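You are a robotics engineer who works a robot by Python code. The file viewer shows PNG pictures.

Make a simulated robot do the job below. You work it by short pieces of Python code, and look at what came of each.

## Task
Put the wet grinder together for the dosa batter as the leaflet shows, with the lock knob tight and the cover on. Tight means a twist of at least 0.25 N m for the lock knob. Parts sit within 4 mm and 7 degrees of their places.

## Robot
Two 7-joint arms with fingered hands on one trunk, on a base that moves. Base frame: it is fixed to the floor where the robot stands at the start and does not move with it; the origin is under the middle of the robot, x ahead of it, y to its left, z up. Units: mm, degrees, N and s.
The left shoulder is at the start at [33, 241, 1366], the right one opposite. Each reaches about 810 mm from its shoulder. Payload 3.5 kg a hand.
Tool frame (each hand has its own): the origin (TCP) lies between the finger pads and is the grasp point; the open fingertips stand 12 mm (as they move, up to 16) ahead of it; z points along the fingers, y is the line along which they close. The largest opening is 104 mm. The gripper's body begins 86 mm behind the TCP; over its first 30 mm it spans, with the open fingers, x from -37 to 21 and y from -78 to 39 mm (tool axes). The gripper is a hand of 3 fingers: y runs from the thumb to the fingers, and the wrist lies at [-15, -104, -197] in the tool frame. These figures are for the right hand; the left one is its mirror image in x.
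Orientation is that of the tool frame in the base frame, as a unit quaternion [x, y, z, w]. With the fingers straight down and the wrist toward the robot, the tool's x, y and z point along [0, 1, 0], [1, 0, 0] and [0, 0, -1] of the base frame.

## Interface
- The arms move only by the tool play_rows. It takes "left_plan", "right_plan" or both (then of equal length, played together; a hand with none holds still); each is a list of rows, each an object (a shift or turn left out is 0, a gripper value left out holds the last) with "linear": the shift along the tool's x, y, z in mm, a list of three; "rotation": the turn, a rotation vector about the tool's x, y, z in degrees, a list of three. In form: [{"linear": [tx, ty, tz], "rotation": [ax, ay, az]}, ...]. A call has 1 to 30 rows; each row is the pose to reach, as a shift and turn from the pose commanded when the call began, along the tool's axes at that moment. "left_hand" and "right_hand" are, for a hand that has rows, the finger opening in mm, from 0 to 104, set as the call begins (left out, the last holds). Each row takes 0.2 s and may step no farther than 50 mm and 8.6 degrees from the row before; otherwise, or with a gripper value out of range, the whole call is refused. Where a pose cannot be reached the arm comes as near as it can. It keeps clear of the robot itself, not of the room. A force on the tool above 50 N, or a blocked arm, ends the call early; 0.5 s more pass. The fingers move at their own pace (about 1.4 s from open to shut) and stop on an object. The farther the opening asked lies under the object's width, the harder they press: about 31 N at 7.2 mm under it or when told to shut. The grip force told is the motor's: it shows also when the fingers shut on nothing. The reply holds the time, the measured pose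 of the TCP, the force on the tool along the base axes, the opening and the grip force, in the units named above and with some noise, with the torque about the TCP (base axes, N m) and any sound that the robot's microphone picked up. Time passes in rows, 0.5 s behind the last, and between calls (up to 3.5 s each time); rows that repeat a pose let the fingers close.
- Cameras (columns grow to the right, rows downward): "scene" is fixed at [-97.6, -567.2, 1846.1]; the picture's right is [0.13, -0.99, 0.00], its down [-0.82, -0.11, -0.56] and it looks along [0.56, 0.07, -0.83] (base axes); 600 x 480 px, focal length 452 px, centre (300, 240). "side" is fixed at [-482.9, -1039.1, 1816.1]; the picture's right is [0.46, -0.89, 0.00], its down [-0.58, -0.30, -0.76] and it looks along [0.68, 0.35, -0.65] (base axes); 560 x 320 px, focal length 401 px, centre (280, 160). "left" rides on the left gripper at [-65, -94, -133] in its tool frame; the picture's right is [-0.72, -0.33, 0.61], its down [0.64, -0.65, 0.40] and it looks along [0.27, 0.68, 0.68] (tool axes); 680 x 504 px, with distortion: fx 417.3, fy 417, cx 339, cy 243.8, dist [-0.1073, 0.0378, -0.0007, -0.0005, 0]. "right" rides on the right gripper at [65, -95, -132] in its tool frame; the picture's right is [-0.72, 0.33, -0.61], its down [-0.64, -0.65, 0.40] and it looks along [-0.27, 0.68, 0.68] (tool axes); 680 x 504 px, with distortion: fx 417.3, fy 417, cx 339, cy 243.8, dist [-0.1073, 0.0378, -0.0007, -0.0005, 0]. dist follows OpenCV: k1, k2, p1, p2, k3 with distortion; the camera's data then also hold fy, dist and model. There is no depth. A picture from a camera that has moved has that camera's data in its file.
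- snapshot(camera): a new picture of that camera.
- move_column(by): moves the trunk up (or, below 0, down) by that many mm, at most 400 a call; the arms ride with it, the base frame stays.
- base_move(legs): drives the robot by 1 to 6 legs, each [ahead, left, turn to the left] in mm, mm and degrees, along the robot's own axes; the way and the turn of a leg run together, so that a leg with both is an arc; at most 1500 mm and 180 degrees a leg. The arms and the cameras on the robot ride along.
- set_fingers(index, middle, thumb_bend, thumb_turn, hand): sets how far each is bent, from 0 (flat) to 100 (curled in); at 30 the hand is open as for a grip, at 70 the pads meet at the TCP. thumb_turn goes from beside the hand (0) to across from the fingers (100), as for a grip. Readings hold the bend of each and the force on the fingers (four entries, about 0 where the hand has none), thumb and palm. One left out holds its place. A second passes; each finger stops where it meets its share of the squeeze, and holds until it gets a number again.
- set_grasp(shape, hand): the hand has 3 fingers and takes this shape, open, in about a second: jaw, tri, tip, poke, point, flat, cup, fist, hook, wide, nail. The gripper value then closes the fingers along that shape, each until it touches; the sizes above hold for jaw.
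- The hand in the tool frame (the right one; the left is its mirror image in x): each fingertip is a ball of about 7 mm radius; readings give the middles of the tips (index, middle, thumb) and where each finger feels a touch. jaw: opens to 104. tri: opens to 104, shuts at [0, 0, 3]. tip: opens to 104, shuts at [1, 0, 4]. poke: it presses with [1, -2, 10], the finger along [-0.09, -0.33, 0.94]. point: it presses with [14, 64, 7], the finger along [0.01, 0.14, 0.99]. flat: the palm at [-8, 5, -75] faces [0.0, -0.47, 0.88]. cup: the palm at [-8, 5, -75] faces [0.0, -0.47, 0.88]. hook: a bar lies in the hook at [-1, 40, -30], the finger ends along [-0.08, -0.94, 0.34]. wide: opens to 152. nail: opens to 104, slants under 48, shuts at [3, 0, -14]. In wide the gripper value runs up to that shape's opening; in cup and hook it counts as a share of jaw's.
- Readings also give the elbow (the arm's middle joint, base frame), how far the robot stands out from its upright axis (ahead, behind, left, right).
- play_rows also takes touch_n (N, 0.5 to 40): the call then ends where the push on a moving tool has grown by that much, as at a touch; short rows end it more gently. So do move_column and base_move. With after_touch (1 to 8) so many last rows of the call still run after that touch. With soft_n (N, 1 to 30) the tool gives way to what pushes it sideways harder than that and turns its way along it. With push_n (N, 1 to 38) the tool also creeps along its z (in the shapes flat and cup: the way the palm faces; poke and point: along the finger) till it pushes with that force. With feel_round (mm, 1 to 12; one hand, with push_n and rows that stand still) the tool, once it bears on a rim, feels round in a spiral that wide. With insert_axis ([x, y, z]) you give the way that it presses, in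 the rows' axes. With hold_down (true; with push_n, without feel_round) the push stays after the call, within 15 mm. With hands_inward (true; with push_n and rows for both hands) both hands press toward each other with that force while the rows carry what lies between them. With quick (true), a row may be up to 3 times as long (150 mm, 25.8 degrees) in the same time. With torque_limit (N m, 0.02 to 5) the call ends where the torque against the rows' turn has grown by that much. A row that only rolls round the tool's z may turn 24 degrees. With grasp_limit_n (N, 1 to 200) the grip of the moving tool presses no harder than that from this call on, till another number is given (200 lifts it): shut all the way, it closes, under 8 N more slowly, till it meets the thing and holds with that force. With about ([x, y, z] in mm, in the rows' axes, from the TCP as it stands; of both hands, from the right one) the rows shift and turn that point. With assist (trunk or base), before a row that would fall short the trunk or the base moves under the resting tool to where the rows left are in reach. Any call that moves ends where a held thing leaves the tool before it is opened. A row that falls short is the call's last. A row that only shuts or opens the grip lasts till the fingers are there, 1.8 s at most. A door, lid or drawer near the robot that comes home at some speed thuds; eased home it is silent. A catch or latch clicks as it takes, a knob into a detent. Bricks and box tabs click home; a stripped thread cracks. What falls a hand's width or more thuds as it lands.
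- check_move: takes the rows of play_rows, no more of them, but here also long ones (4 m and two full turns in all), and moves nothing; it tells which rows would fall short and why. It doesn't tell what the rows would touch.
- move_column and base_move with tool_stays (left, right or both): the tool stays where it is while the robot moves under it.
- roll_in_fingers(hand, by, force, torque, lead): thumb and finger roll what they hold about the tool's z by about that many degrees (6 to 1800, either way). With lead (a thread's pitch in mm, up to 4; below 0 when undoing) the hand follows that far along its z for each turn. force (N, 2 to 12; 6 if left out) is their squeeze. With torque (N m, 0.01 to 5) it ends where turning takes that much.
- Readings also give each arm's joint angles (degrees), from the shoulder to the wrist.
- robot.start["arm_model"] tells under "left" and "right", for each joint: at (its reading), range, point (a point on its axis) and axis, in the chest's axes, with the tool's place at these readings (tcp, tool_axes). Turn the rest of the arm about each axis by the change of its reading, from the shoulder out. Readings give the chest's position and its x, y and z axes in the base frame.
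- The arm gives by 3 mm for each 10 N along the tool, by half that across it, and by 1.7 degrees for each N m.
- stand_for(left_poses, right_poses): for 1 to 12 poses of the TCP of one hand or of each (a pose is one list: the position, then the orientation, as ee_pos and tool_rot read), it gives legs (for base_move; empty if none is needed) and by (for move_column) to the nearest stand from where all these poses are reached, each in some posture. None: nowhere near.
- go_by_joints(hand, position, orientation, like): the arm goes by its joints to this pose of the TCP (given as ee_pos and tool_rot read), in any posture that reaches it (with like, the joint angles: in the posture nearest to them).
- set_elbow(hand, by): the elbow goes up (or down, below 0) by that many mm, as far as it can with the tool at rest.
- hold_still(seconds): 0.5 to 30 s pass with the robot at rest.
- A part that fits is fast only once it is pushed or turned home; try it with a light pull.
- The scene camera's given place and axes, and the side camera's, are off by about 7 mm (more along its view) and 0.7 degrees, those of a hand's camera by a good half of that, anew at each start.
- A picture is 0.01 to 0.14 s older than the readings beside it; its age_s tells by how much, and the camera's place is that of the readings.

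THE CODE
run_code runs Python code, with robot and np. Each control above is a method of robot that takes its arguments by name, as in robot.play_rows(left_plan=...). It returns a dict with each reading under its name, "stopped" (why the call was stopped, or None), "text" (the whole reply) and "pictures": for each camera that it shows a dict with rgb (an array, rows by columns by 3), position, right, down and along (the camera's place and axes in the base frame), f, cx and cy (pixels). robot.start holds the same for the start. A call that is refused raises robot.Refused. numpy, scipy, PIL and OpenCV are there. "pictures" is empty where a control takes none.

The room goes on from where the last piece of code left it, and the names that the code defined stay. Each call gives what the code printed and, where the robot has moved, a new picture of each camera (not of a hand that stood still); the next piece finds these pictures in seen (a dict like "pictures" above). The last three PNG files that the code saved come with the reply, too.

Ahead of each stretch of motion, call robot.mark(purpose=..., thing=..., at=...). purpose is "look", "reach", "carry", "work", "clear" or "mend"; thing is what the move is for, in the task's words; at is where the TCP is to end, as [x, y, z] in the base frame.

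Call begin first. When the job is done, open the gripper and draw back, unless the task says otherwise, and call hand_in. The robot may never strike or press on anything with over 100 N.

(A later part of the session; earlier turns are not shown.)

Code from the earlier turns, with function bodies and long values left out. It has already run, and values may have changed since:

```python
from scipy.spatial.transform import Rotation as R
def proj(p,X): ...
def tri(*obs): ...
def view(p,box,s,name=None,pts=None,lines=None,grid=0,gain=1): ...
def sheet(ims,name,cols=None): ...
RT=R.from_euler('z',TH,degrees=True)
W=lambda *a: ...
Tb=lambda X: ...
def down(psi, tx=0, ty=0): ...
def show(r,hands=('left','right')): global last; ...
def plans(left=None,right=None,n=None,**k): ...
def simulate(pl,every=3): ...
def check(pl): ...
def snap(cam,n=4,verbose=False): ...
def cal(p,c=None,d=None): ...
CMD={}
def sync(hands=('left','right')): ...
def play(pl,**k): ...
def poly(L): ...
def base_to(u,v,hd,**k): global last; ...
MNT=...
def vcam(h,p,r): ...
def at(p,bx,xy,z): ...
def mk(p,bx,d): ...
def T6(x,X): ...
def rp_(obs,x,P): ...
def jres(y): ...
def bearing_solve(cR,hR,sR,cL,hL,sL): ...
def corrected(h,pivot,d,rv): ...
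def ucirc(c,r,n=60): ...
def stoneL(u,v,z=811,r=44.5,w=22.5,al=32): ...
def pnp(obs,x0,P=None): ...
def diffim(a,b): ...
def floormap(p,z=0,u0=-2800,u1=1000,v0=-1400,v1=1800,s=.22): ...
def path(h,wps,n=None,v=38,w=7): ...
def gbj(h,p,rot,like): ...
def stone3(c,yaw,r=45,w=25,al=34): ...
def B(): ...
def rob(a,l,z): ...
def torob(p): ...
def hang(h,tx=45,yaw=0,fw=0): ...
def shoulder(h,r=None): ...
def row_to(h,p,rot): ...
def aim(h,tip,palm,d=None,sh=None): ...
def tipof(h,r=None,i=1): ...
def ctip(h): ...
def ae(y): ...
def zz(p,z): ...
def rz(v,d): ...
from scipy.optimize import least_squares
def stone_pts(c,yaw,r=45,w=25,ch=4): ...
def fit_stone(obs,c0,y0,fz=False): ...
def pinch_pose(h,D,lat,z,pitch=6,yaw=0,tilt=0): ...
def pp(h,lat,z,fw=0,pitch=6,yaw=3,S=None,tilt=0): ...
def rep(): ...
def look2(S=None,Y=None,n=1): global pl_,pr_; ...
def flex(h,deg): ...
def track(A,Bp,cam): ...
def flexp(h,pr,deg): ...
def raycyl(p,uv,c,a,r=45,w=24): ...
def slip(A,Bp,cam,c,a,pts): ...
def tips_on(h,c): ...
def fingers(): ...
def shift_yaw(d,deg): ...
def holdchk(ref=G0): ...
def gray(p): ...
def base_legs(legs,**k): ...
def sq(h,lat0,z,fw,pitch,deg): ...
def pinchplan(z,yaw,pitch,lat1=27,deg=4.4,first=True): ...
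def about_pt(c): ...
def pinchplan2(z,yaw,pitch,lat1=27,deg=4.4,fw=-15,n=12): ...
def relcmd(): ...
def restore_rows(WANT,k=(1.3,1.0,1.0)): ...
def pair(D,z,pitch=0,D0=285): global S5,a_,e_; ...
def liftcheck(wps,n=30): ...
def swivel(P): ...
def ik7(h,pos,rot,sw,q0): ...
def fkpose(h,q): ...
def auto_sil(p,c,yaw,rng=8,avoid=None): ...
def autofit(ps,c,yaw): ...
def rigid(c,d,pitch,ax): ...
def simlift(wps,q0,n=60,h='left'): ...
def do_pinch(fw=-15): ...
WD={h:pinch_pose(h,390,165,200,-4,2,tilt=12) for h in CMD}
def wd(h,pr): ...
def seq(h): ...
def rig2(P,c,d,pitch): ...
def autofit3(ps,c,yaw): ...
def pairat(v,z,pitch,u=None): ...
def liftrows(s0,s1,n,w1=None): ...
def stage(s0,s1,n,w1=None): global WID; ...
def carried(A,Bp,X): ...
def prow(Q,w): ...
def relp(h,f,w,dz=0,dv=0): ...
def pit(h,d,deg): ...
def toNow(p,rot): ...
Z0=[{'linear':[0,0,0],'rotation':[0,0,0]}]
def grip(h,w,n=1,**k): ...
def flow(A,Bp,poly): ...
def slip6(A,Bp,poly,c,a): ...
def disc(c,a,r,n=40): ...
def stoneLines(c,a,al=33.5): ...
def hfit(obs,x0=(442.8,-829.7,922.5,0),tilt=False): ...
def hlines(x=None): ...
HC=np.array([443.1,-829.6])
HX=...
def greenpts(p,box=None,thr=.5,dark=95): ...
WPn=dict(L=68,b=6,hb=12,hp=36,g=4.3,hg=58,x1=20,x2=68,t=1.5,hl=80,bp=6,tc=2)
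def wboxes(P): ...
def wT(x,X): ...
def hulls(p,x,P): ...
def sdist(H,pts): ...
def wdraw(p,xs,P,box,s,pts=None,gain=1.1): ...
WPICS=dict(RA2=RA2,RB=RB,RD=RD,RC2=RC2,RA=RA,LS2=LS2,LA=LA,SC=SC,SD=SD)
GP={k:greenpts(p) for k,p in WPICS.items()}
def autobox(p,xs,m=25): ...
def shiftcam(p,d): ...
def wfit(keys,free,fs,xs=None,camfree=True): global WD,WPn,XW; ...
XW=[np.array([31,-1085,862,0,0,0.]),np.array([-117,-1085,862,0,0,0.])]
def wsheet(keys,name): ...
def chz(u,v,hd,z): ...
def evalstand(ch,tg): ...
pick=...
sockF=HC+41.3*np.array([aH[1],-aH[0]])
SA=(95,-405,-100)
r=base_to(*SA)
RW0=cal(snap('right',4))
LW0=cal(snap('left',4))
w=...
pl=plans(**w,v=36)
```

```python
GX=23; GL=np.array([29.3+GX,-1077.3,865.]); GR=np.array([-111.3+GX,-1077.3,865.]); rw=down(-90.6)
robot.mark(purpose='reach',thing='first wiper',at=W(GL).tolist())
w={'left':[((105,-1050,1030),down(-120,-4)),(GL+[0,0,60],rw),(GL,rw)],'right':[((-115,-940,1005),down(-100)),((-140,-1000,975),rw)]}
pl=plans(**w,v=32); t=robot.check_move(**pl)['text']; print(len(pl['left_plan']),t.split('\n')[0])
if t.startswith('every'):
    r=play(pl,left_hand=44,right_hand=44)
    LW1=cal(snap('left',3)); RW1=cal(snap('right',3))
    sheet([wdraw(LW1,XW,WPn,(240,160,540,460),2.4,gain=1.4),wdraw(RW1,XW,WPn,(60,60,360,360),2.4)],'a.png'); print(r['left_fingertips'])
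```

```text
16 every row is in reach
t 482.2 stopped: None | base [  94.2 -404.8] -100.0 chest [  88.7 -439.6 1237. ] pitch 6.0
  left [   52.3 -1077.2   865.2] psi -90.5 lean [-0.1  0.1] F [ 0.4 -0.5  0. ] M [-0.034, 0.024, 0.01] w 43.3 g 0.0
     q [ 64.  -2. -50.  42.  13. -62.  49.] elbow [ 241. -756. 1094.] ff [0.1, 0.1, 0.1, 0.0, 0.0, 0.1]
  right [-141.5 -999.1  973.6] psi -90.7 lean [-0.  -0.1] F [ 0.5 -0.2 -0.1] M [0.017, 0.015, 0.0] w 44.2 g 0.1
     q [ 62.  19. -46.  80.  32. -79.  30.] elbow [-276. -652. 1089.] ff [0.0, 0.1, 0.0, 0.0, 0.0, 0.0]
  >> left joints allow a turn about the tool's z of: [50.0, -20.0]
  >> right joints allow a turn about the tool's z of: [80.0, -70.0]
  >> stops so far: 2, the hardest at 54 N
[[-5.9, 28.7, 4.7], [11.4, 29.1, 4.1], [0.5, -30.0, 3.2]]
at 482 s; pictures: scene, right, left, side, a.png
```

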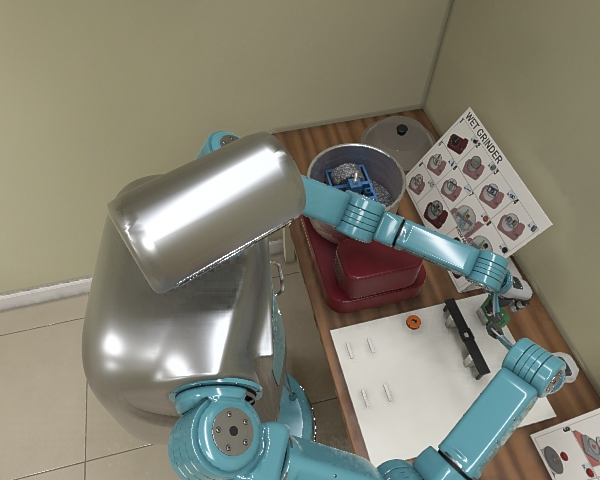

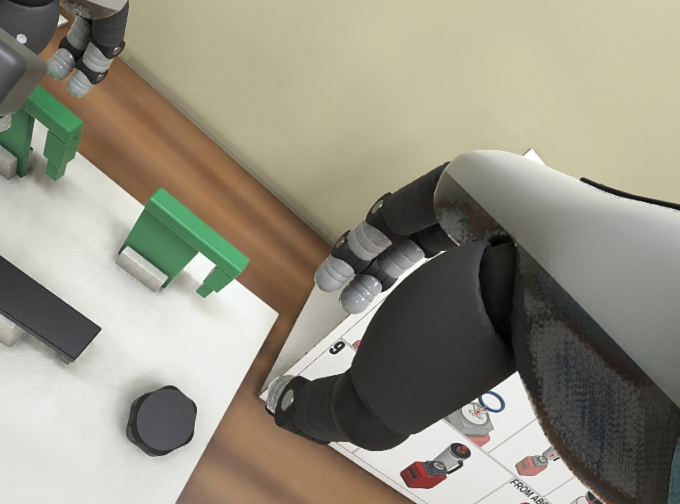

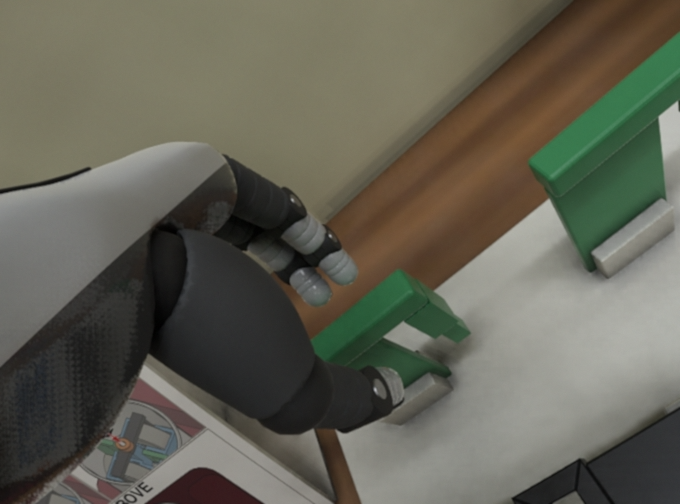

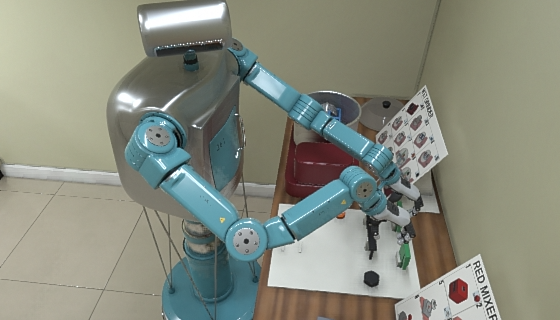

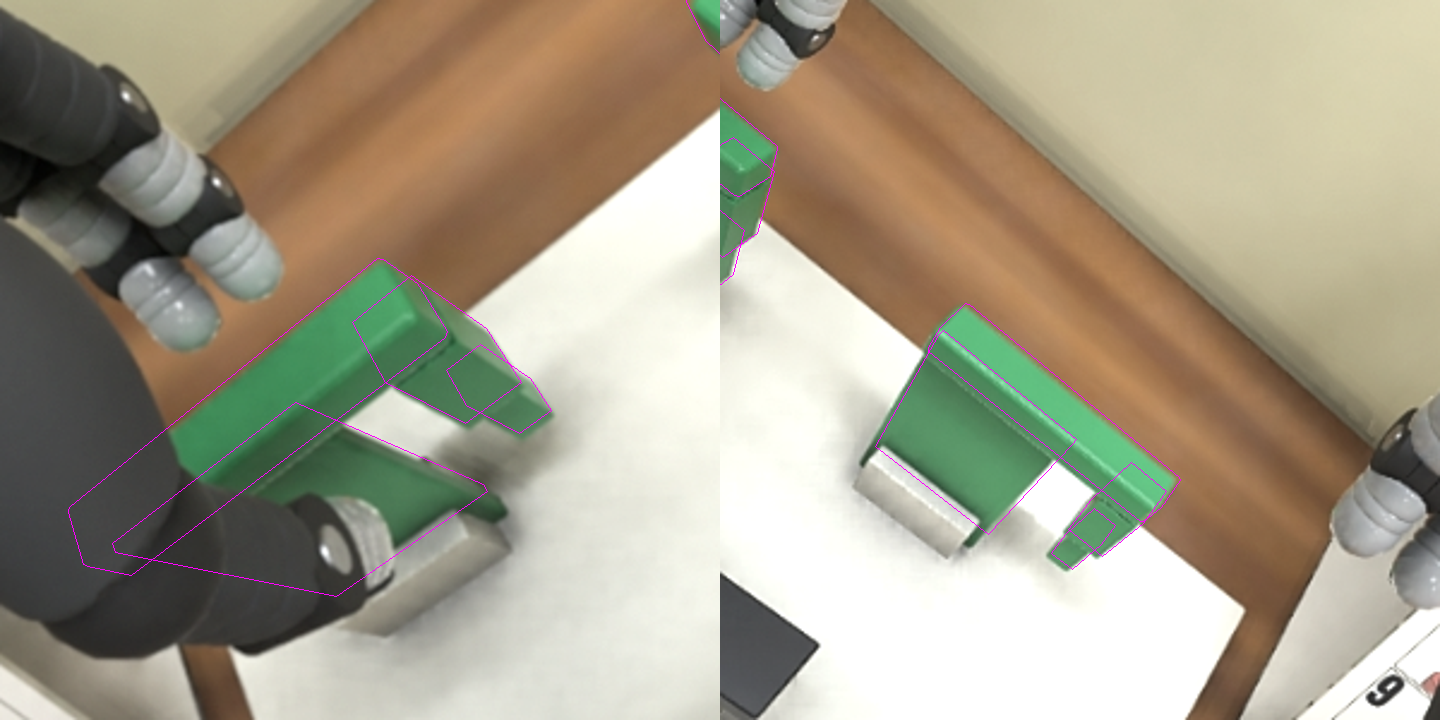

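```python
r=grip('left',0,4)
LW2=cal(snap('left',3)); wdraw(LW2,XW,WPn,(280,220,520,440),3.4,gain=1.4).save('a.png')
```

```text
t 484.5 stopped: None | base [  94.2 -404.8] -100.0 chest [  88.6 -439.8 1236.9] pitch 6.0
  left [   52.2 -1077.4   865.1] psi -90.5 lean [-0.1  0.1] F [ 0.  -0.5  0.8] M [-0.045, -0.004, -0.01] w 5.8 g 30.7
     q [ 64.  -2. -50.  42.  13. -62.  49.] elbow [ 241. -756. 1094.] ff [19.0, 9.7, 0.0, 0.0, 28.3, 0.0]
  >> left joints allow a turn about the tool's z of: [50.0, -20.0]
  >> stops so far: 2, the hardest at 54 N
  tips [[-5.8, 7.5, 4.4], [12.0, 8.0, 3.6], [-0.7, -14.6, 2.4]] [70.0, 70.0, 63.0, 100.0] ['left_touch: [[-5.8, 4.1, 3.9], [12.3, 4.2, 3.7], [0.1, -10.2, 1.7]]']
at 484 s; pictures: scene, left, side, a.png
```

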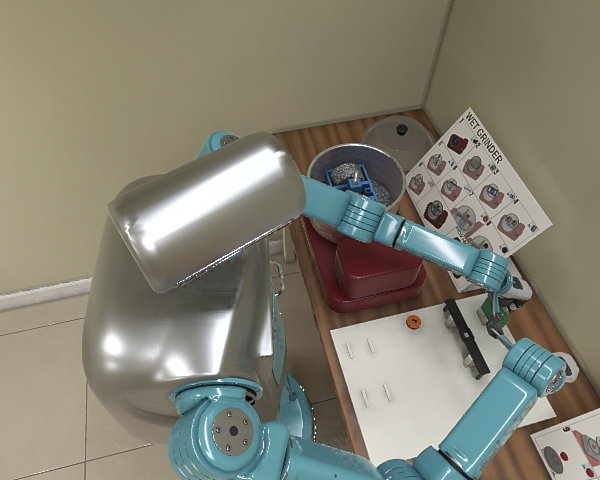

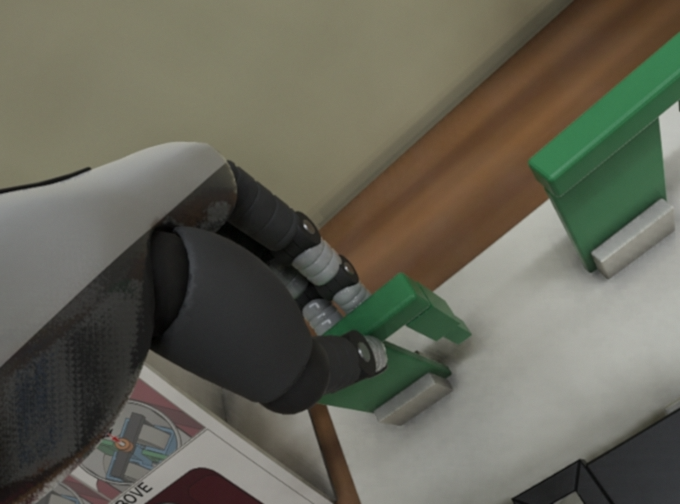

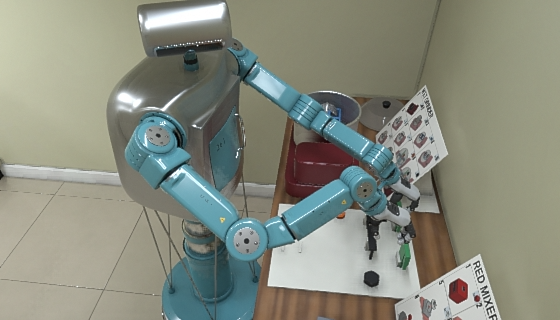

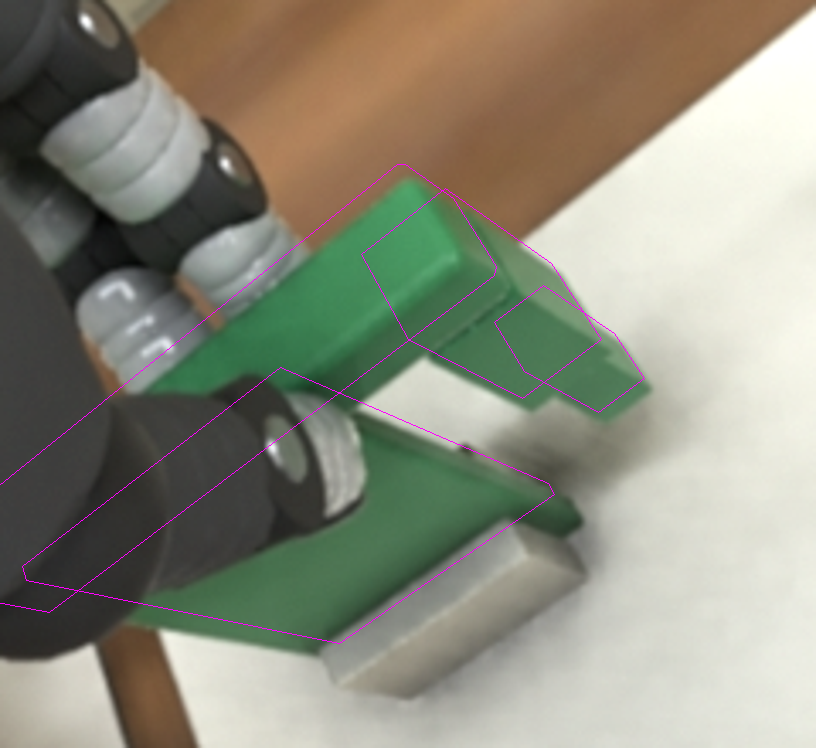

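```python
robot.mark(purpose='reach',thing='second wiper',at=W(GR).tolist())
def rowsfor(h,wps,n,lead=0,tail=0,**k):
    rows=path(h,wps,n=n-lead-tail,**k); return Z0*lead+rows+[rows[-1]]*tail
wl=[(GL+[0,0,18],None),(GL+[0,1,45],None),((85,-1025,1000),down(-115)),((115,-935,1105),down(-165))]
wr=[(GR+[-5,10,85],rw),(GR+[0,0,45],rw),(GR,rw)]
n=19
pl={'left_plan':rowsfor('left',wl,n,v=26),'right_plan':rowsfor('right',wr,n,lead=8,v=26)}
t=robot.check_move(**pl)['text']; print(t.split('\n')[0]); simulate(pl,2)
for h in CMD: d=np.diff([[0]*6]+[r_['linear']+r_['rotation'] for r_ in pl[h+'_plan']],axis=0); print(np.linalg.norm(d[:,:3],axis=1).round(),np.linalg.norm(d[:,3:],axis=1).max())
```

```text
every row is in reach
left 19 rows
   1 [   52. -1077.   885.] 0 23 [ 65.  -0. -53.  46.  16. -66.  50.] elb [ 252. -762. 1097.]
   3 [   54. -1074.   924.] 0 26 [ 68.   3. -54.  54.  19. -72.  50.] elb [ 267. -770. 1106.]
   5 [   66. -1056.   959.] 0 34 [ 68.  11. -55.  68.  27. -77.  44.] elb [ 307. -776. 1107.]
   7 [   81. -1032.   990.] 0 37 [ 69.  19. -55.  80.  37. -78.  36.] elb [ 350. -778. 1115.]
   9 [   91. -1013.  1017.] 0 37 [ 71.  24. -56.  87.  47. -78.  28.] elb [ 377. -780. 1129.]
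   11 [  98. -993. 1043.] 0 38 [ 74.  29. -56.  91.  57. -77.  20.] elb [ 400. -781. 1146.]
   13 [ 105. -974. 1066.] 0 39 [ 77.  33. -57.  94.  68. -76.  10.] elb [ 417. -780. 1163.]
   15 [ 111. -955. 1087.] 0 38 [ 80.  35. -58.  94.  78. -77.  -0.] elb [ 428. -780. 1179.]
   17 [ 115. -937. 1103.] 0 37 [ 83.  36. -58.  94.  87. -78. -10.] elb [ 434. -780. 1191.]
   18 [ 115. -935. 1105.] 0 38 [ 84.  37. -59.  94.  88. -77. -11.] elb [ 435. -780. 1195.]
right 19 rows
   1 [ -140. -1000.   975.] 0 37 [ 64.  20. -48.  80.  33. -78.  31.] elb [-276. -656. 1095.]
   3 [ -140. -1000.   975.] 0 38 [ 65.  21. -50.  80.  35. -77.  33.] elb [-281. -656. 1101.]
   5 [ -140. -1000.   975.] 0 39 [ 66.  21. -53.  80.  36. -76.  34.] elb [-285. -657. 1106.]
   7 [ -140. -1000.   975.] 0 40 [ 67.  22. -55.  80.  38. -75.  35.] elb [-288. -658. 1111.]
   9 [ -125. -1021.   973.] 0 41 [ 70.  18. -57.  72.  38. -72.  35.] elb [-268. -673. 1122.]
   11 [ -102. -1053.   962.] 0 33 [ 74.  10. -60.  57.  39. -66.  32.] elb [-228. -693. 1135.]
   13 [  -92. -1071.   943.] 0 27 [ 76.   4. -61.  44.  40. -60.  29.] elb [-198. -702. 1142.]
   15 [  -88. -1077.   903.] 0 22 [ 75.  -1. -63.  32.  41. -51.  26.] elb [-170. -704. 1138.]
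   17 [  -88. -1077.   870.] 0 14 [ 75.  -8. -62.  16.  44. -42.  19.] elb [-137. -705. 1141.]
   18 [  -88. -1077.   865.] 1 9 [ 75. -10. -62.  11.  45. -40.  16.] elb [-126. -705. 1145.]
[ 5. 15. 20. 19. 20. 21. 22. 21. 18. 17. 17. 16. 16. 15. 15. 14. 14. 10.
  3.] 5.868093864915165
[ 0.  0.  0.  0.  0.  0.  0.  0.  7. 19. 22. 19. 15. 14. 21. 20. 19. 14.
  5.] 9.427222349808213e-16
at 484 s; pictures: scene, side
```

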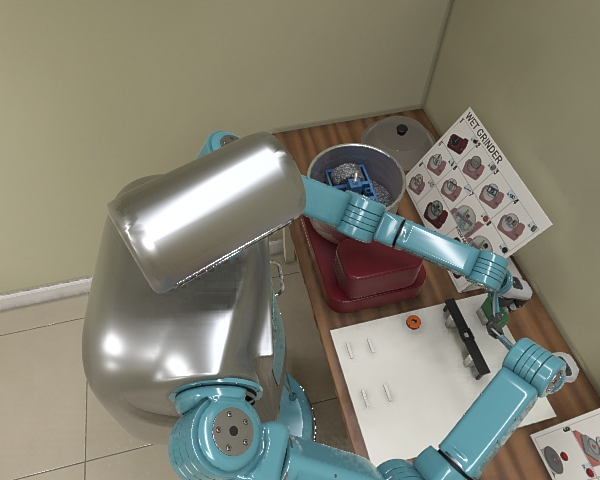

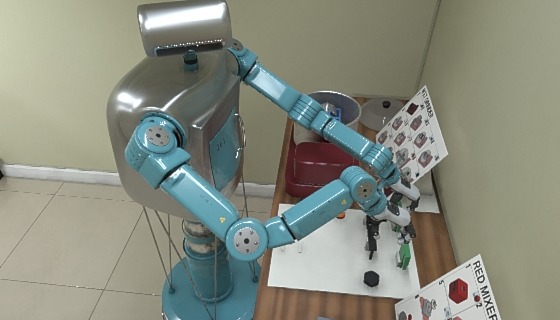

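```python
rw2=down(-90.6,-4); GR=np.array([-111.3+GX,-1079.6,865.])
wr=[(GR+[-5,10,85],rw2),(GR+[0,0,45],rw2),(GR,rw2)]
pl={'left_plan':rowsfor('left',wl,n,v=26),'right_plan':rowsfor('right',wr,n,lead=8,v=26)}
t=robot.check_move(**pl)['text']; print(t.split('\n')[0])
if t.startswith('every'):
    r=play(pl); LW3=cal(snap('left',3)); RW3=cal(snap('right',3))
    sheet([view(LW3,(280,220,520,440),3,gain=1.4),wdraw(RW3,XW[1:],WPn,(160,200,400,440),3)],'a.png')
```

```text
every row is in reach
t 488.8 stopped: None | base [  94.2 -404.8] -100.0 chest [  88.8 -439.7 1237.4] pitch 5.9
  left [ 116.  -934.1 1104.2] psi -165.1 lean [0.  0.2] F [ 0.8  0.6 -0.3] M [0.028, -0.011, -0.02] w 5.4 g 31.4
     q [ 70.  27. -37.  94.  75. -93. -14.] elbow [ 394. -781. 1139.] ff [18.8, 9.8, 0.0, 0.0, 28.7, 0.1]
  right [  -87.1 -1080.2   864.5] psi -90.7 lean [-0.2 -4. ] F [-0.4 -0.5 -0.4] M [0.037, 0.039, -0.04] w 44.2 g 0.0
     q [ 68.  -4. -53.  28.  28. -44.  25.] elbow [-158. -696. 1114.] ff [0.1, 0.0, 0.0, 0.0, 0.0, 0.1]
  >> left joints allow a turn about the tool's z of: [80.0, -200.0]
  >> right joints allow a turn about the tool's z of: [20.0, -10.0]
  >> stops so far: 2, the hardest at 54 N
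at 489 s; pictures: scene, right, left, side, a.png
```

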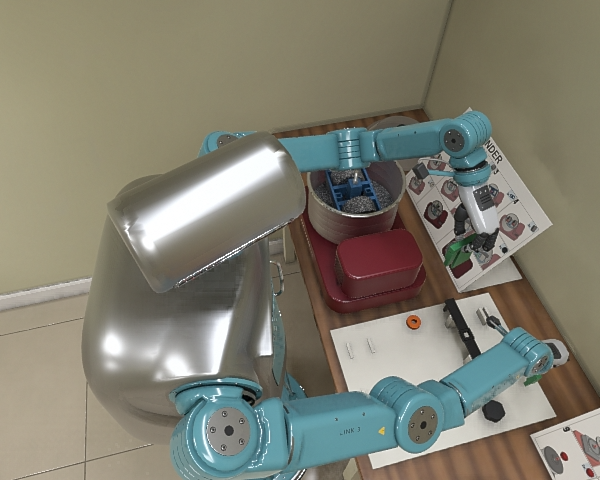

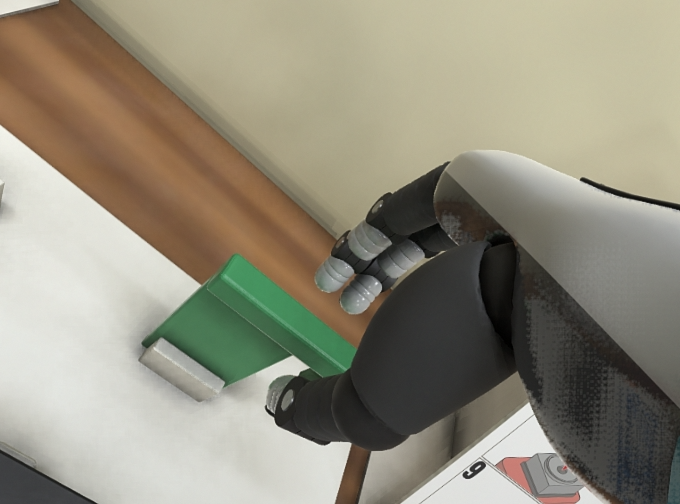

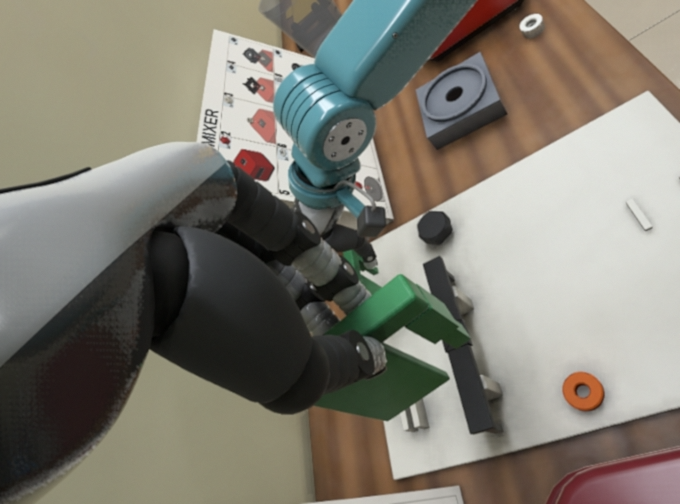

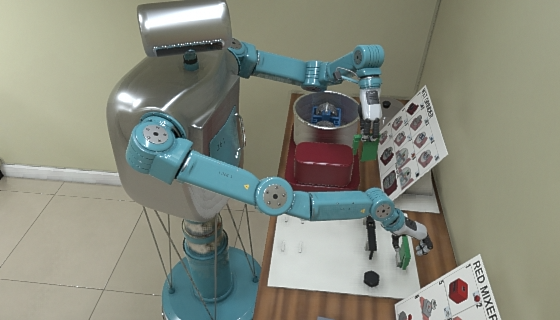

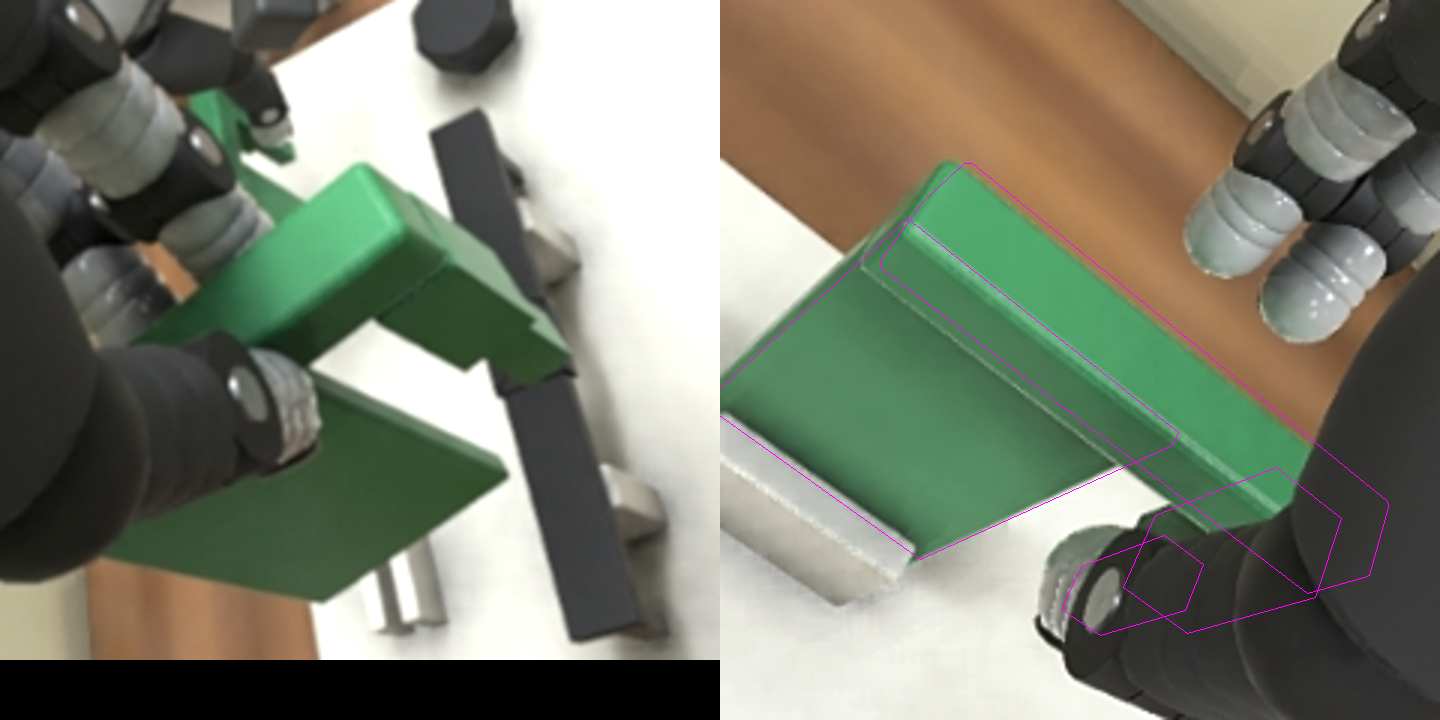

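```python
r=grip('right',0,4)
RW4=cal(snap('right',3)); wdraw(RW4,XW[1:],WPn,(130,220,370,440),3).save('a.png')
SB=(330,-400,-80)
for p in [(230,-800,1060),(260,-760,1080),(280,-720,1090),(300,-730,1100),(300,-780,1100),(250,-850,1080),(300,-700,1060)]:
  for psi in (-2.5,-25):
    c=vcam('right',np.array(p,float),down(psi,-4)); o=Tb(c['position']); s=np.array([*sockF,922.5]); f=lambda z: s+(o-s)*(z-s[2])/(o[2]-s[2])
    print(p,psi,proj(c,W(np.array([s,s+[0,0,45]]))).round().tolist(),'rim r',round(np.linalg.norm(f(980)[:2]-HC)),'at 950',(f(950)[:2]-HC).round(),'at 963',(f(963)[:2]-HC).round())
```

```text
t 491.7 stopped: None | base [  94.2 -404.8] -100.0 chest [  88.8 -439.7 1237.4] pitch 5.9
  right [  -87.3 -1079.8   864. ] psi -90.5 lean [-0.1 -4. ] F [0.1 0.3 0.1] M [0.043, -0.028, 0.01] w 5.0 g 30.7
     q [ 68.  -4. -53.  29.  28. -44.  24.] elbow [-160. -698. 1113.] ff [20.2, 10.9, 0.0, 0.0, 31.5, 0.0]
  >> right joints allow a turn about the tool's z of: [20.0, -10.0]
  >> stops so far: 2, the hardest at 54 N
  tips [[5.1, 7.1, 3.9], [-13.8, 8.1, 4.4], [0.9, -15.3, 1.5]] [70.0, 70.0, 63.0, 100.0] ['left_touch: [[-4.9, 2.2, 3.5], [9.9, 5.2, 3.8], [1.5, -11.0, 1.7]]', 'right_touch: [[4.7, 3.9, 3.8], [-13.4, 2.9, 2.3], [0.8, -11.2, 4.0]]']
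(230, -800, 1060) -2.5 [[352.0, 246.0], [382.0, 225.0]] rim r 71 at 950 [-34. -27.] at 963 [-50. -20.]
(230, -800, 1060) -25 [[291.0, 185.0], [319.0, 159.0]] rim r 62 at 950 [-31. -23.] at 963 [-44. -15.]
(260, -760, 1080) -2.5 [[360.0, 297.0], [391.0, 280.0]] rim r 59 at 950 [-29. -24.] at 963 [-42. -16.]
(260, -760, 1080) -25 [[312.0, 233.0], [340.0, 211.0]] rim r 52 at 950 [-26. -21.] at 963 [-37. -11.]
(280, -720, 1090) -2.5 [[377.0, 336.0], [408.0, 322.0]] rim r 53 at 950 [-26. -21.] at 963 [-38. -11.]
(280, -720, 1090) -25 [[337.0, 265.0], [365.0, 246.0]] rim r 47 at 950 [-23. -18.] at 963 [-33.  -6.]
(300, -730, 1100) -2.5 [[360.0, 349.0], [391.0, 336.0]] rim r 48 at 950 [-24. -22.] at 963 [-34. -13.]
(300, -730, 1100) -25 [[324.0, 283.0], [352.0, 265.0]] rim r 41 at 950 [-21. -19.] at 963 [-29.  -9.]
(300, -780, 1100) -2.5 [[324.0, 322.0], [353.0, 306.0]] rim r 49 at 950 [-24. -27.] at 963 [-34. -20.]
(300, -780, 1100) -25 [[284.0, 269.0], [311.0, 249.0]] rim r 41 at 950 [-21. -24.] at 963 [-29. -16.]
(250, -850, 1080) -2.5 [[297.0, 237.0], [325.0, 215.0]] rim r 65 at 950 [-30. -33.] at 963 [-43. -28.]
(250, -850, 1080) -25 [[235.0, 192.0], [259.0, 165.0]] rim r 56 at 950 [-27. -29.] at 963 [-39. -24.]
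(300, -700, 1060) -2.5 [[408.0, 353.0], [444.0, 339.0]] rim r 56 at 950 [-27. -16.] at 963 [-39.  -4.]
(300, -700, 1060) -25 [[371.0, 275.0], [403.0, 256.0]] rim r 50 at 950 [-23. -13.] at 963 [-34.   1.]
at 492 s; pictures: scene, right, side, a.png
```

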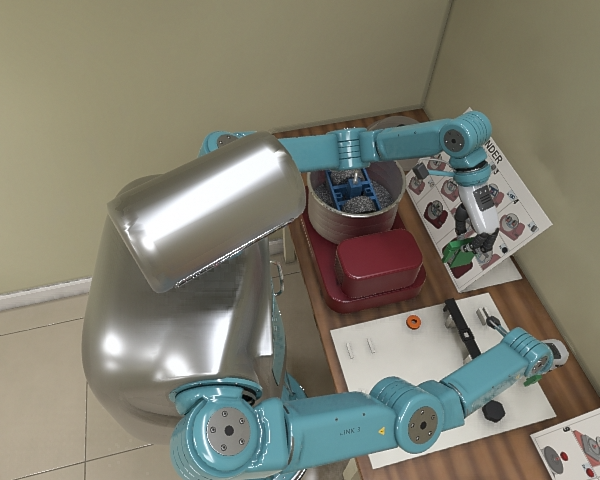

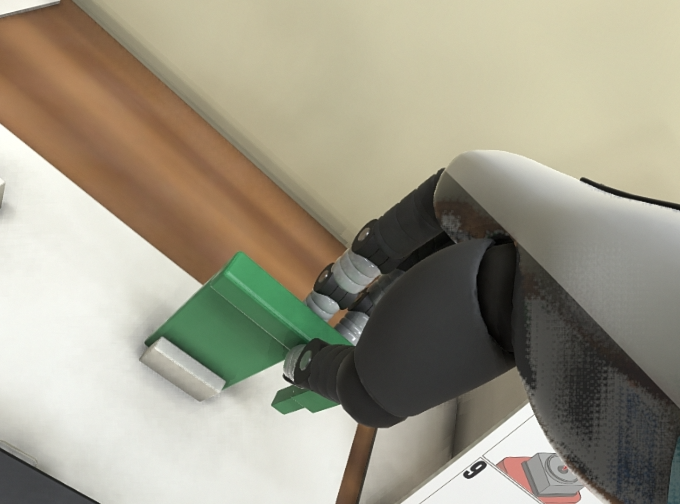

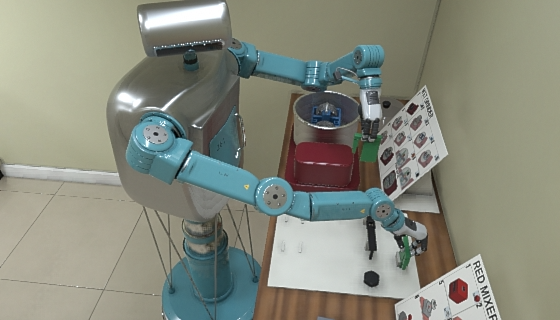

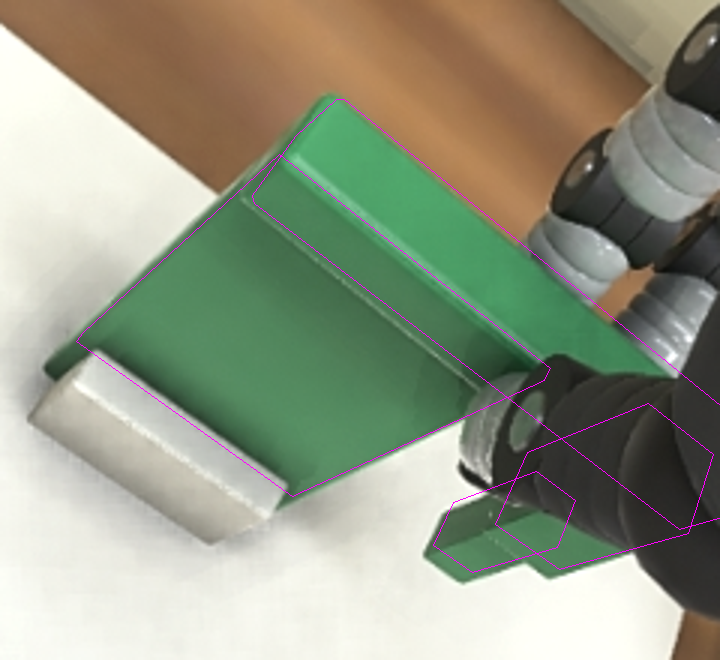

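```python
def fromStand(S,p,rot):
    u,v,hd=B(); Rz=R.from_euler('z',hd-S[2],degrees=True); return Rz.apply(np.array(p,float)-[S[0],S[1],0])+[u,v,0],Rz*rot
pw,rw_=fromStand(SB,(265,-830,1085),down(-22,-4)); print(pw)
robot.mark(purpose='carry',thing='the two wipers',at=W(441,-893,962).tolist())
pl=plans(right=[(GR+[0,0,18],None),(GR+[0,2,48],None),((-98,-990,1000),down(-75,-4)),(pw,rw_)],v=34)
t=robot.check_move(**pl)['text']; print(len(pl['right_plan']),t.split('\n')[0])
if t.startswith('every'):
    r=play(pl)
    if not r['stopped'] and sum(r['right_finger forces'][:2])>20:
        RW5=cal(snap('right',2)); r=base_to(*SB); sync()
```

```text
[-114.  -786.6 1085. ]
14 every row is in reach
t 495.1 stopped: None | base [  94.2 -404.8] -100.0 chest [  88.7 -439.5 1237.7] pitch 5.9
  right [-115.5 -786.6 1085.3] psi -42.0 lean [ 2.8 -2.9] F [-0.3  0.  -0.1] M [-0.03, -0.021, 0.01] w 5.1 g 31.1
     q [ 62.  50. -41. 127.  79. -79.   8.] elbow [-398. -560. 1138.] ff [18.9, 10.6, 0.1, 0.0, 29.4, 0.0]
  >> right joints allow a turn about the tool's z of: [180.0, -190.0]
  >> stops so far: 2, the hardest at 54 N
t 497.4 stopped: None | base [ 328.5 -402.4] -80.1 chest [ 336.6 -435.9 1238.2] pitch 5.9
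  left [ 532.2 -891.7 1105.5] psi -145.0 lean [-0.1  0.1] F [-0.5 -0.  -0.6] M [0.041, -0.005, -0.04] w 4.2 g 30.7
     q [ 70.  27. -37.  94.  75. -93. -14.] elbow [ 742. -650. 1137.] ff [20.7, 10.0, 0.0, 0.0, 30.8, 0.0]
  right [ 264.6 -829.8 1085.4] psi -21.9 lean [ 3.5 -1.6] F [ 0.5  0.5 -1.1] M [0.022, 0.056, 0.03] w 5.1 g 30.8
     q [ 62.  50. -41. 127.  79. -79.   8.] elbow [ -76. -720. 1141.] ff [18.8, 10.6, 0.0, 0.0, 29.5, 0.1]
  >> stops so far: 2, the hardest at 54 N
cmd left [ 532.2 -891.2 1105. ] -144.96 [-0.07, 0.09]
cmd right [ 265.2 -831.  1084.8] -21.88 [3.68, -1.64]
at 497 s; pictures: scene, right, left, side
```

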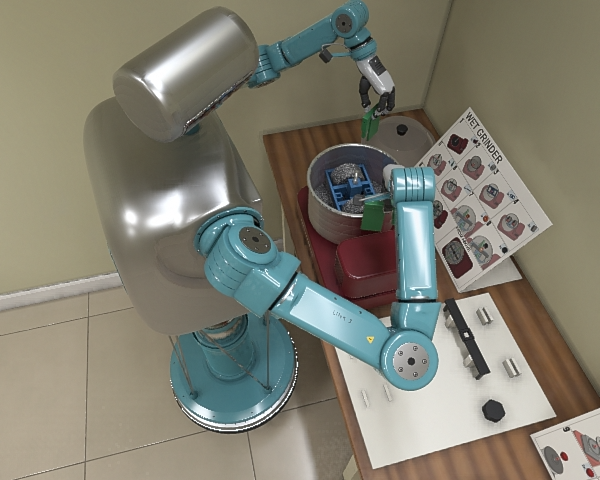

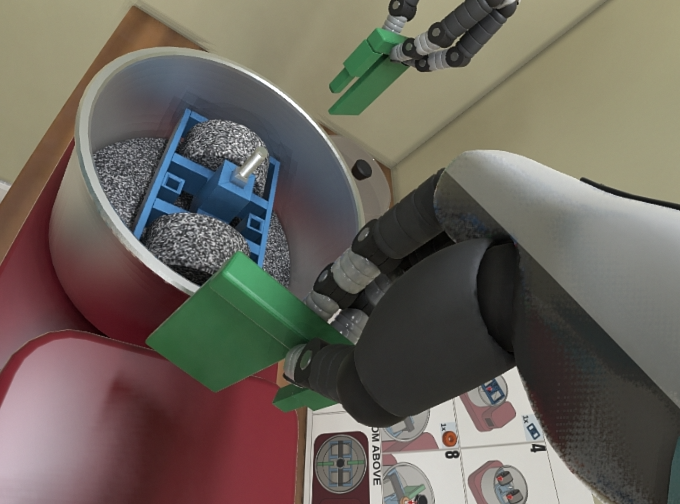

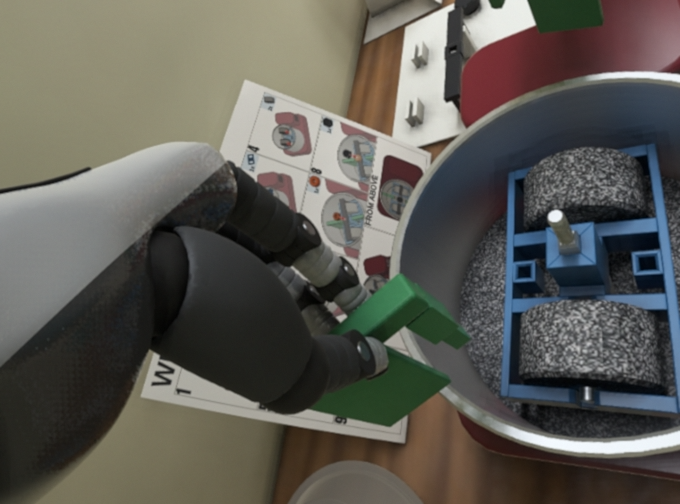

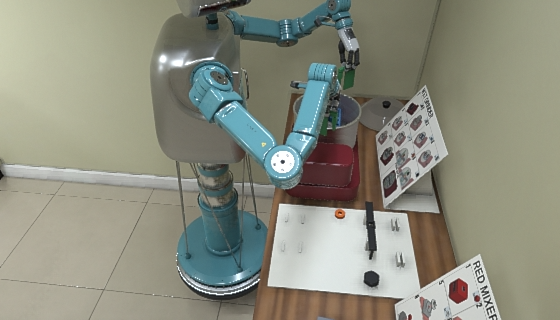

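```python
def snapall(n=6): return {k:cal(snap(k,n)) for k in('left','right','scene','side')}
P1=snapall()
def gpts(p,dark=25): return greenpts(p,dark=dark)
def camtool(p):
    """tool pose that goes with a hand picture (from its raw camera pose)"""
    raw=p.get('raw',p); U_,_,Vt=np.linalg.svd(np.c_[raw['right'],raw['down'],raw['along']]); rot=R.from_matrix(U_@Vt)*MNT[p['cam']][1].inv()
    return np.array(raw['position'])-rot.apply(MNT[p['cam']][0]),rot
def x_from(tool,rel):
    p,rot=tool; Rw=RT.inv()*rot*rel[1]; yaw=np.degrees(np.arctan2(*Rw.as_matrix()[1::-1,0])); rv=(R.from_euler('z',-yaw,degrees=True)*Rw).as_rotvec(degrees=True)
    return np.r_[Tb(p+rot.apply(rel[0])),yaw+rv[2],rv[0],rv[1]]
def rel_from(tool,x):
    p,rot=tool; Rw=RT*R.from_euler('z',x[3],degrees=True)*R.from_rotvec([x[4],x[5],0],degrees=True); return rot.inv().apply(W(x[:3])-p),rot.inv()*Rw
REL={'left':rel_from(camtool(LW2),XW[0]+[0,3,0,0,-1.8,0]),'right':rel_from(camtool(RW4),XW[1])}
WPn['hl']=100
def wfit2(pics,xs,free=(),fs=1,gate=6,own=None):
    pts={}
    for k,p in pics.items():
        g=gpts(p); H=sum([hulls(p,x,WPn) for x in xs],[]); pts[k]=g[np.abs(sdist(H,g))<gate] if len(g) else g
    keys=[k for k in pics if len(pts[k])>5]; nx=6*len(xs)
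    def unpack(z): P=dict(WPn); P.update(zip(free,z[nx:nx+len(free)])); return z[:nx].reshape(-1,6),P,z[nx+len(free):].reshape(-1,6)
    def res(z):
        X,P,D=unpack(z); out=[]
        for k,d in zip(keys,D):
            p=shiftcam(pics[k],d); H=sum([hulls(p,x,P) for x in X],[]); r_=sdist(H,pts[k]); out.append(np.sign(r_)*fs*np.sqrt(np.log1p((r_/fs)**2)))
            out.append(d/[.6,.6,.6,.12,.12,.12])
        out.append(((X-np.array(xs))/[5,5,5,4,4,4]).ravel()); return np.concatenate(out)
    s=least_squares(res,np.r_[np.ravel(xs),[WPn[k] for k in free],np.zeros(6*len(keys))],x_scale='jac',max_nfev=30); X,P,D=unpack(s.x)
    print(X.round(2).tolist(),{k:round(float(P[k]),2) for k in free},round(s.cost,1),{k:len(pts[k]) for k in keys})
    return X,P,{k:shiftcam(pics[k],d) for k,d in zip(keys,D)},pts
xs=[x_from(camtool(P1[h]),REL[h]) for h in('left','right')]; print(np.round(xs,1))
X,P,PS,pts=wfit2(P1,xs,fs=1.5,gate=8)
X,P,PS,pts=wfit2(P1,X,free=('b','g','bp','hl','t','hb','hp','hg'),fs=.6,gate=2.5)
sheet([wdraw(PS['left'],X,P,(290,240,490,440),3.2,pts['left'],1.4),wdraw(PS['right'],X,P,(140,230,360,430),3.2,pts['right']),wdraw(PS['right'],X,P,(315,15,425,125),5.8,pts['right']),wdraw(PS['scene'],X,P,(310,100,450,240),4.5,pts['scene'])],'a.png',2)
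```

```text
[[ 522.9 -869.9 1106.8  -55.    -3.3   -0. ]
 [ 254.7 -853.5 1090.3   68.    -1.7    0.4]]
[[522.59, -870.36, 1106.99, -53.05, 0.18, -1.08], [254.52, -851.9, 1089.37, 67.83, 0.63, 0.64]] {} 311.4 {'left': 227, 'right': 384, 'scene': 89, 'side': 78}
[[522.75, -869.9, 1107.86, -52.41, 0.38, -1.33], [254.83, -851.71, 1089.99, 67.71, 0.14, 0.46]] {'b': 6.21, 'g': 4.29, 'bp': 6.85, 'hl': 99.99, 't': 1.94, 'hb': 15.26, 'hp': 42.8, 'hg': 68.28} 43.8 {'left': 217, 'right': 329, 'scene': 80, 'side': 69}
at 497 s; pictures: a.png
```

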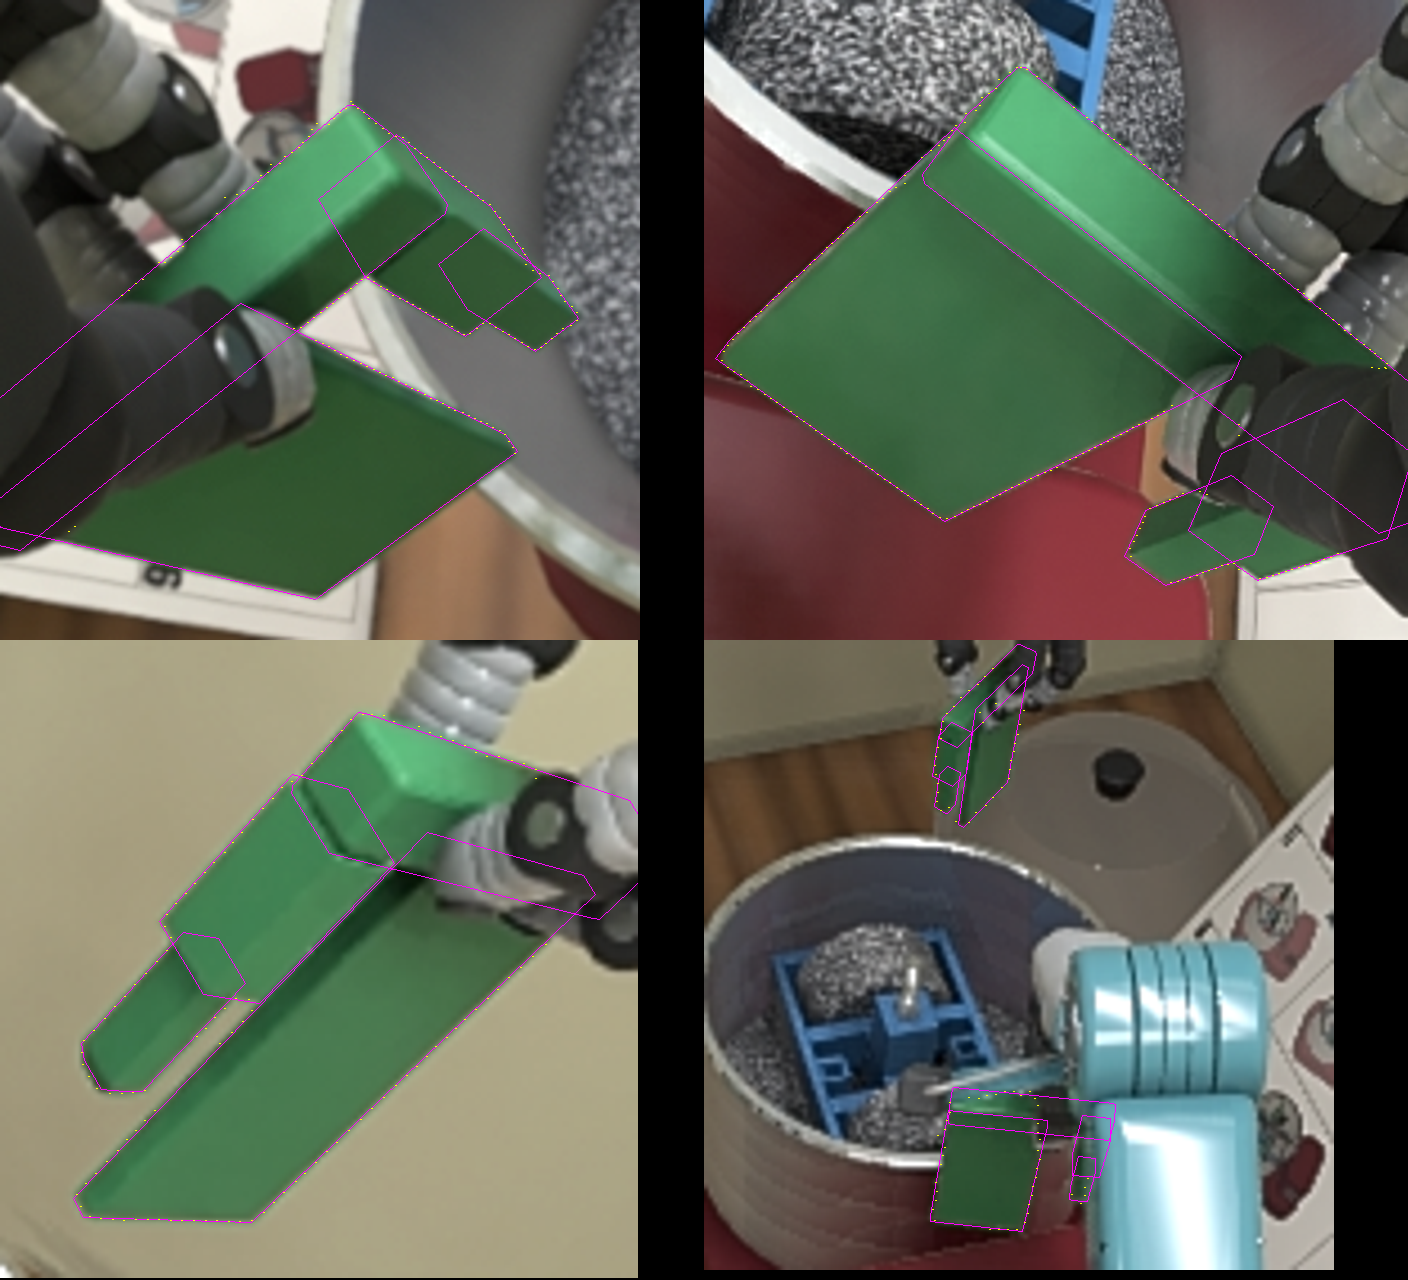

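```python
WPn=P; XL,XR=X
REL={h:rel_from(CMD[h],x) for h,x in zip(('left','right'),X)}
print({h:(REL[h][0].round(1).tolist(),REL[h][1].as_rotvec(degrees=True).round(1).tolist()) for h in REL})
def hsegs():
    S=[]
    def rect(u0,u1,v0,v1,z=0,m=3): 
        S.extend([((u0+m,v0,z),(u1-m,v0,z)),((u0+m,v1,z),(u1-m,v1,z)),((u0,v0+m,z),(u0,v1-m,z)),((u1,v0+m,z),(u1,v1-m,z))])
    rect(-14.8,14.8,-14.8,14.8,40.3)
    for s in(1,-1):
        S.append(((-90,s*55.3,0),(90,s*55.3,0)))
        for t in(1,-1): S.append(((t*36,s*49.7,0),(t*84,s*49.7,0))); S.append(((t*33.2,s*14,0),(t*33.2,s*47,0))); S.append(((t*22.5,s*18,0),(t*22.5,s*47,0)))
        S.append(((-8.2,s*35,0),(-8.2,s*47,0))); S.append(((8.2,s*35,0),(8.2,s*47,0))); S.append(((-6,s*33.1,0),(6,s*33.1,0)))
    return S
L=hlines()+[W(R.from_euler('z',HX[3],degrees=True).apply(np.array(s,float))+HX[:3]) for s in hsegs()]
sheet([view(PS['left'],(490,140,680,420),3.2,lines=L,gain=1.5),view(PS['right'],(125,100,295,280),5,lines=L,gain=1.2)],'a.png')
```

```text
{'left': ([-22.9, -4.4, -2.8], [-179.5, 4.0, 2.3]), 'right': ([-23.1, -1.5, -5.3], [-175.8, -0.6, -0.5])}
at 497 s; pictures: a.png
```

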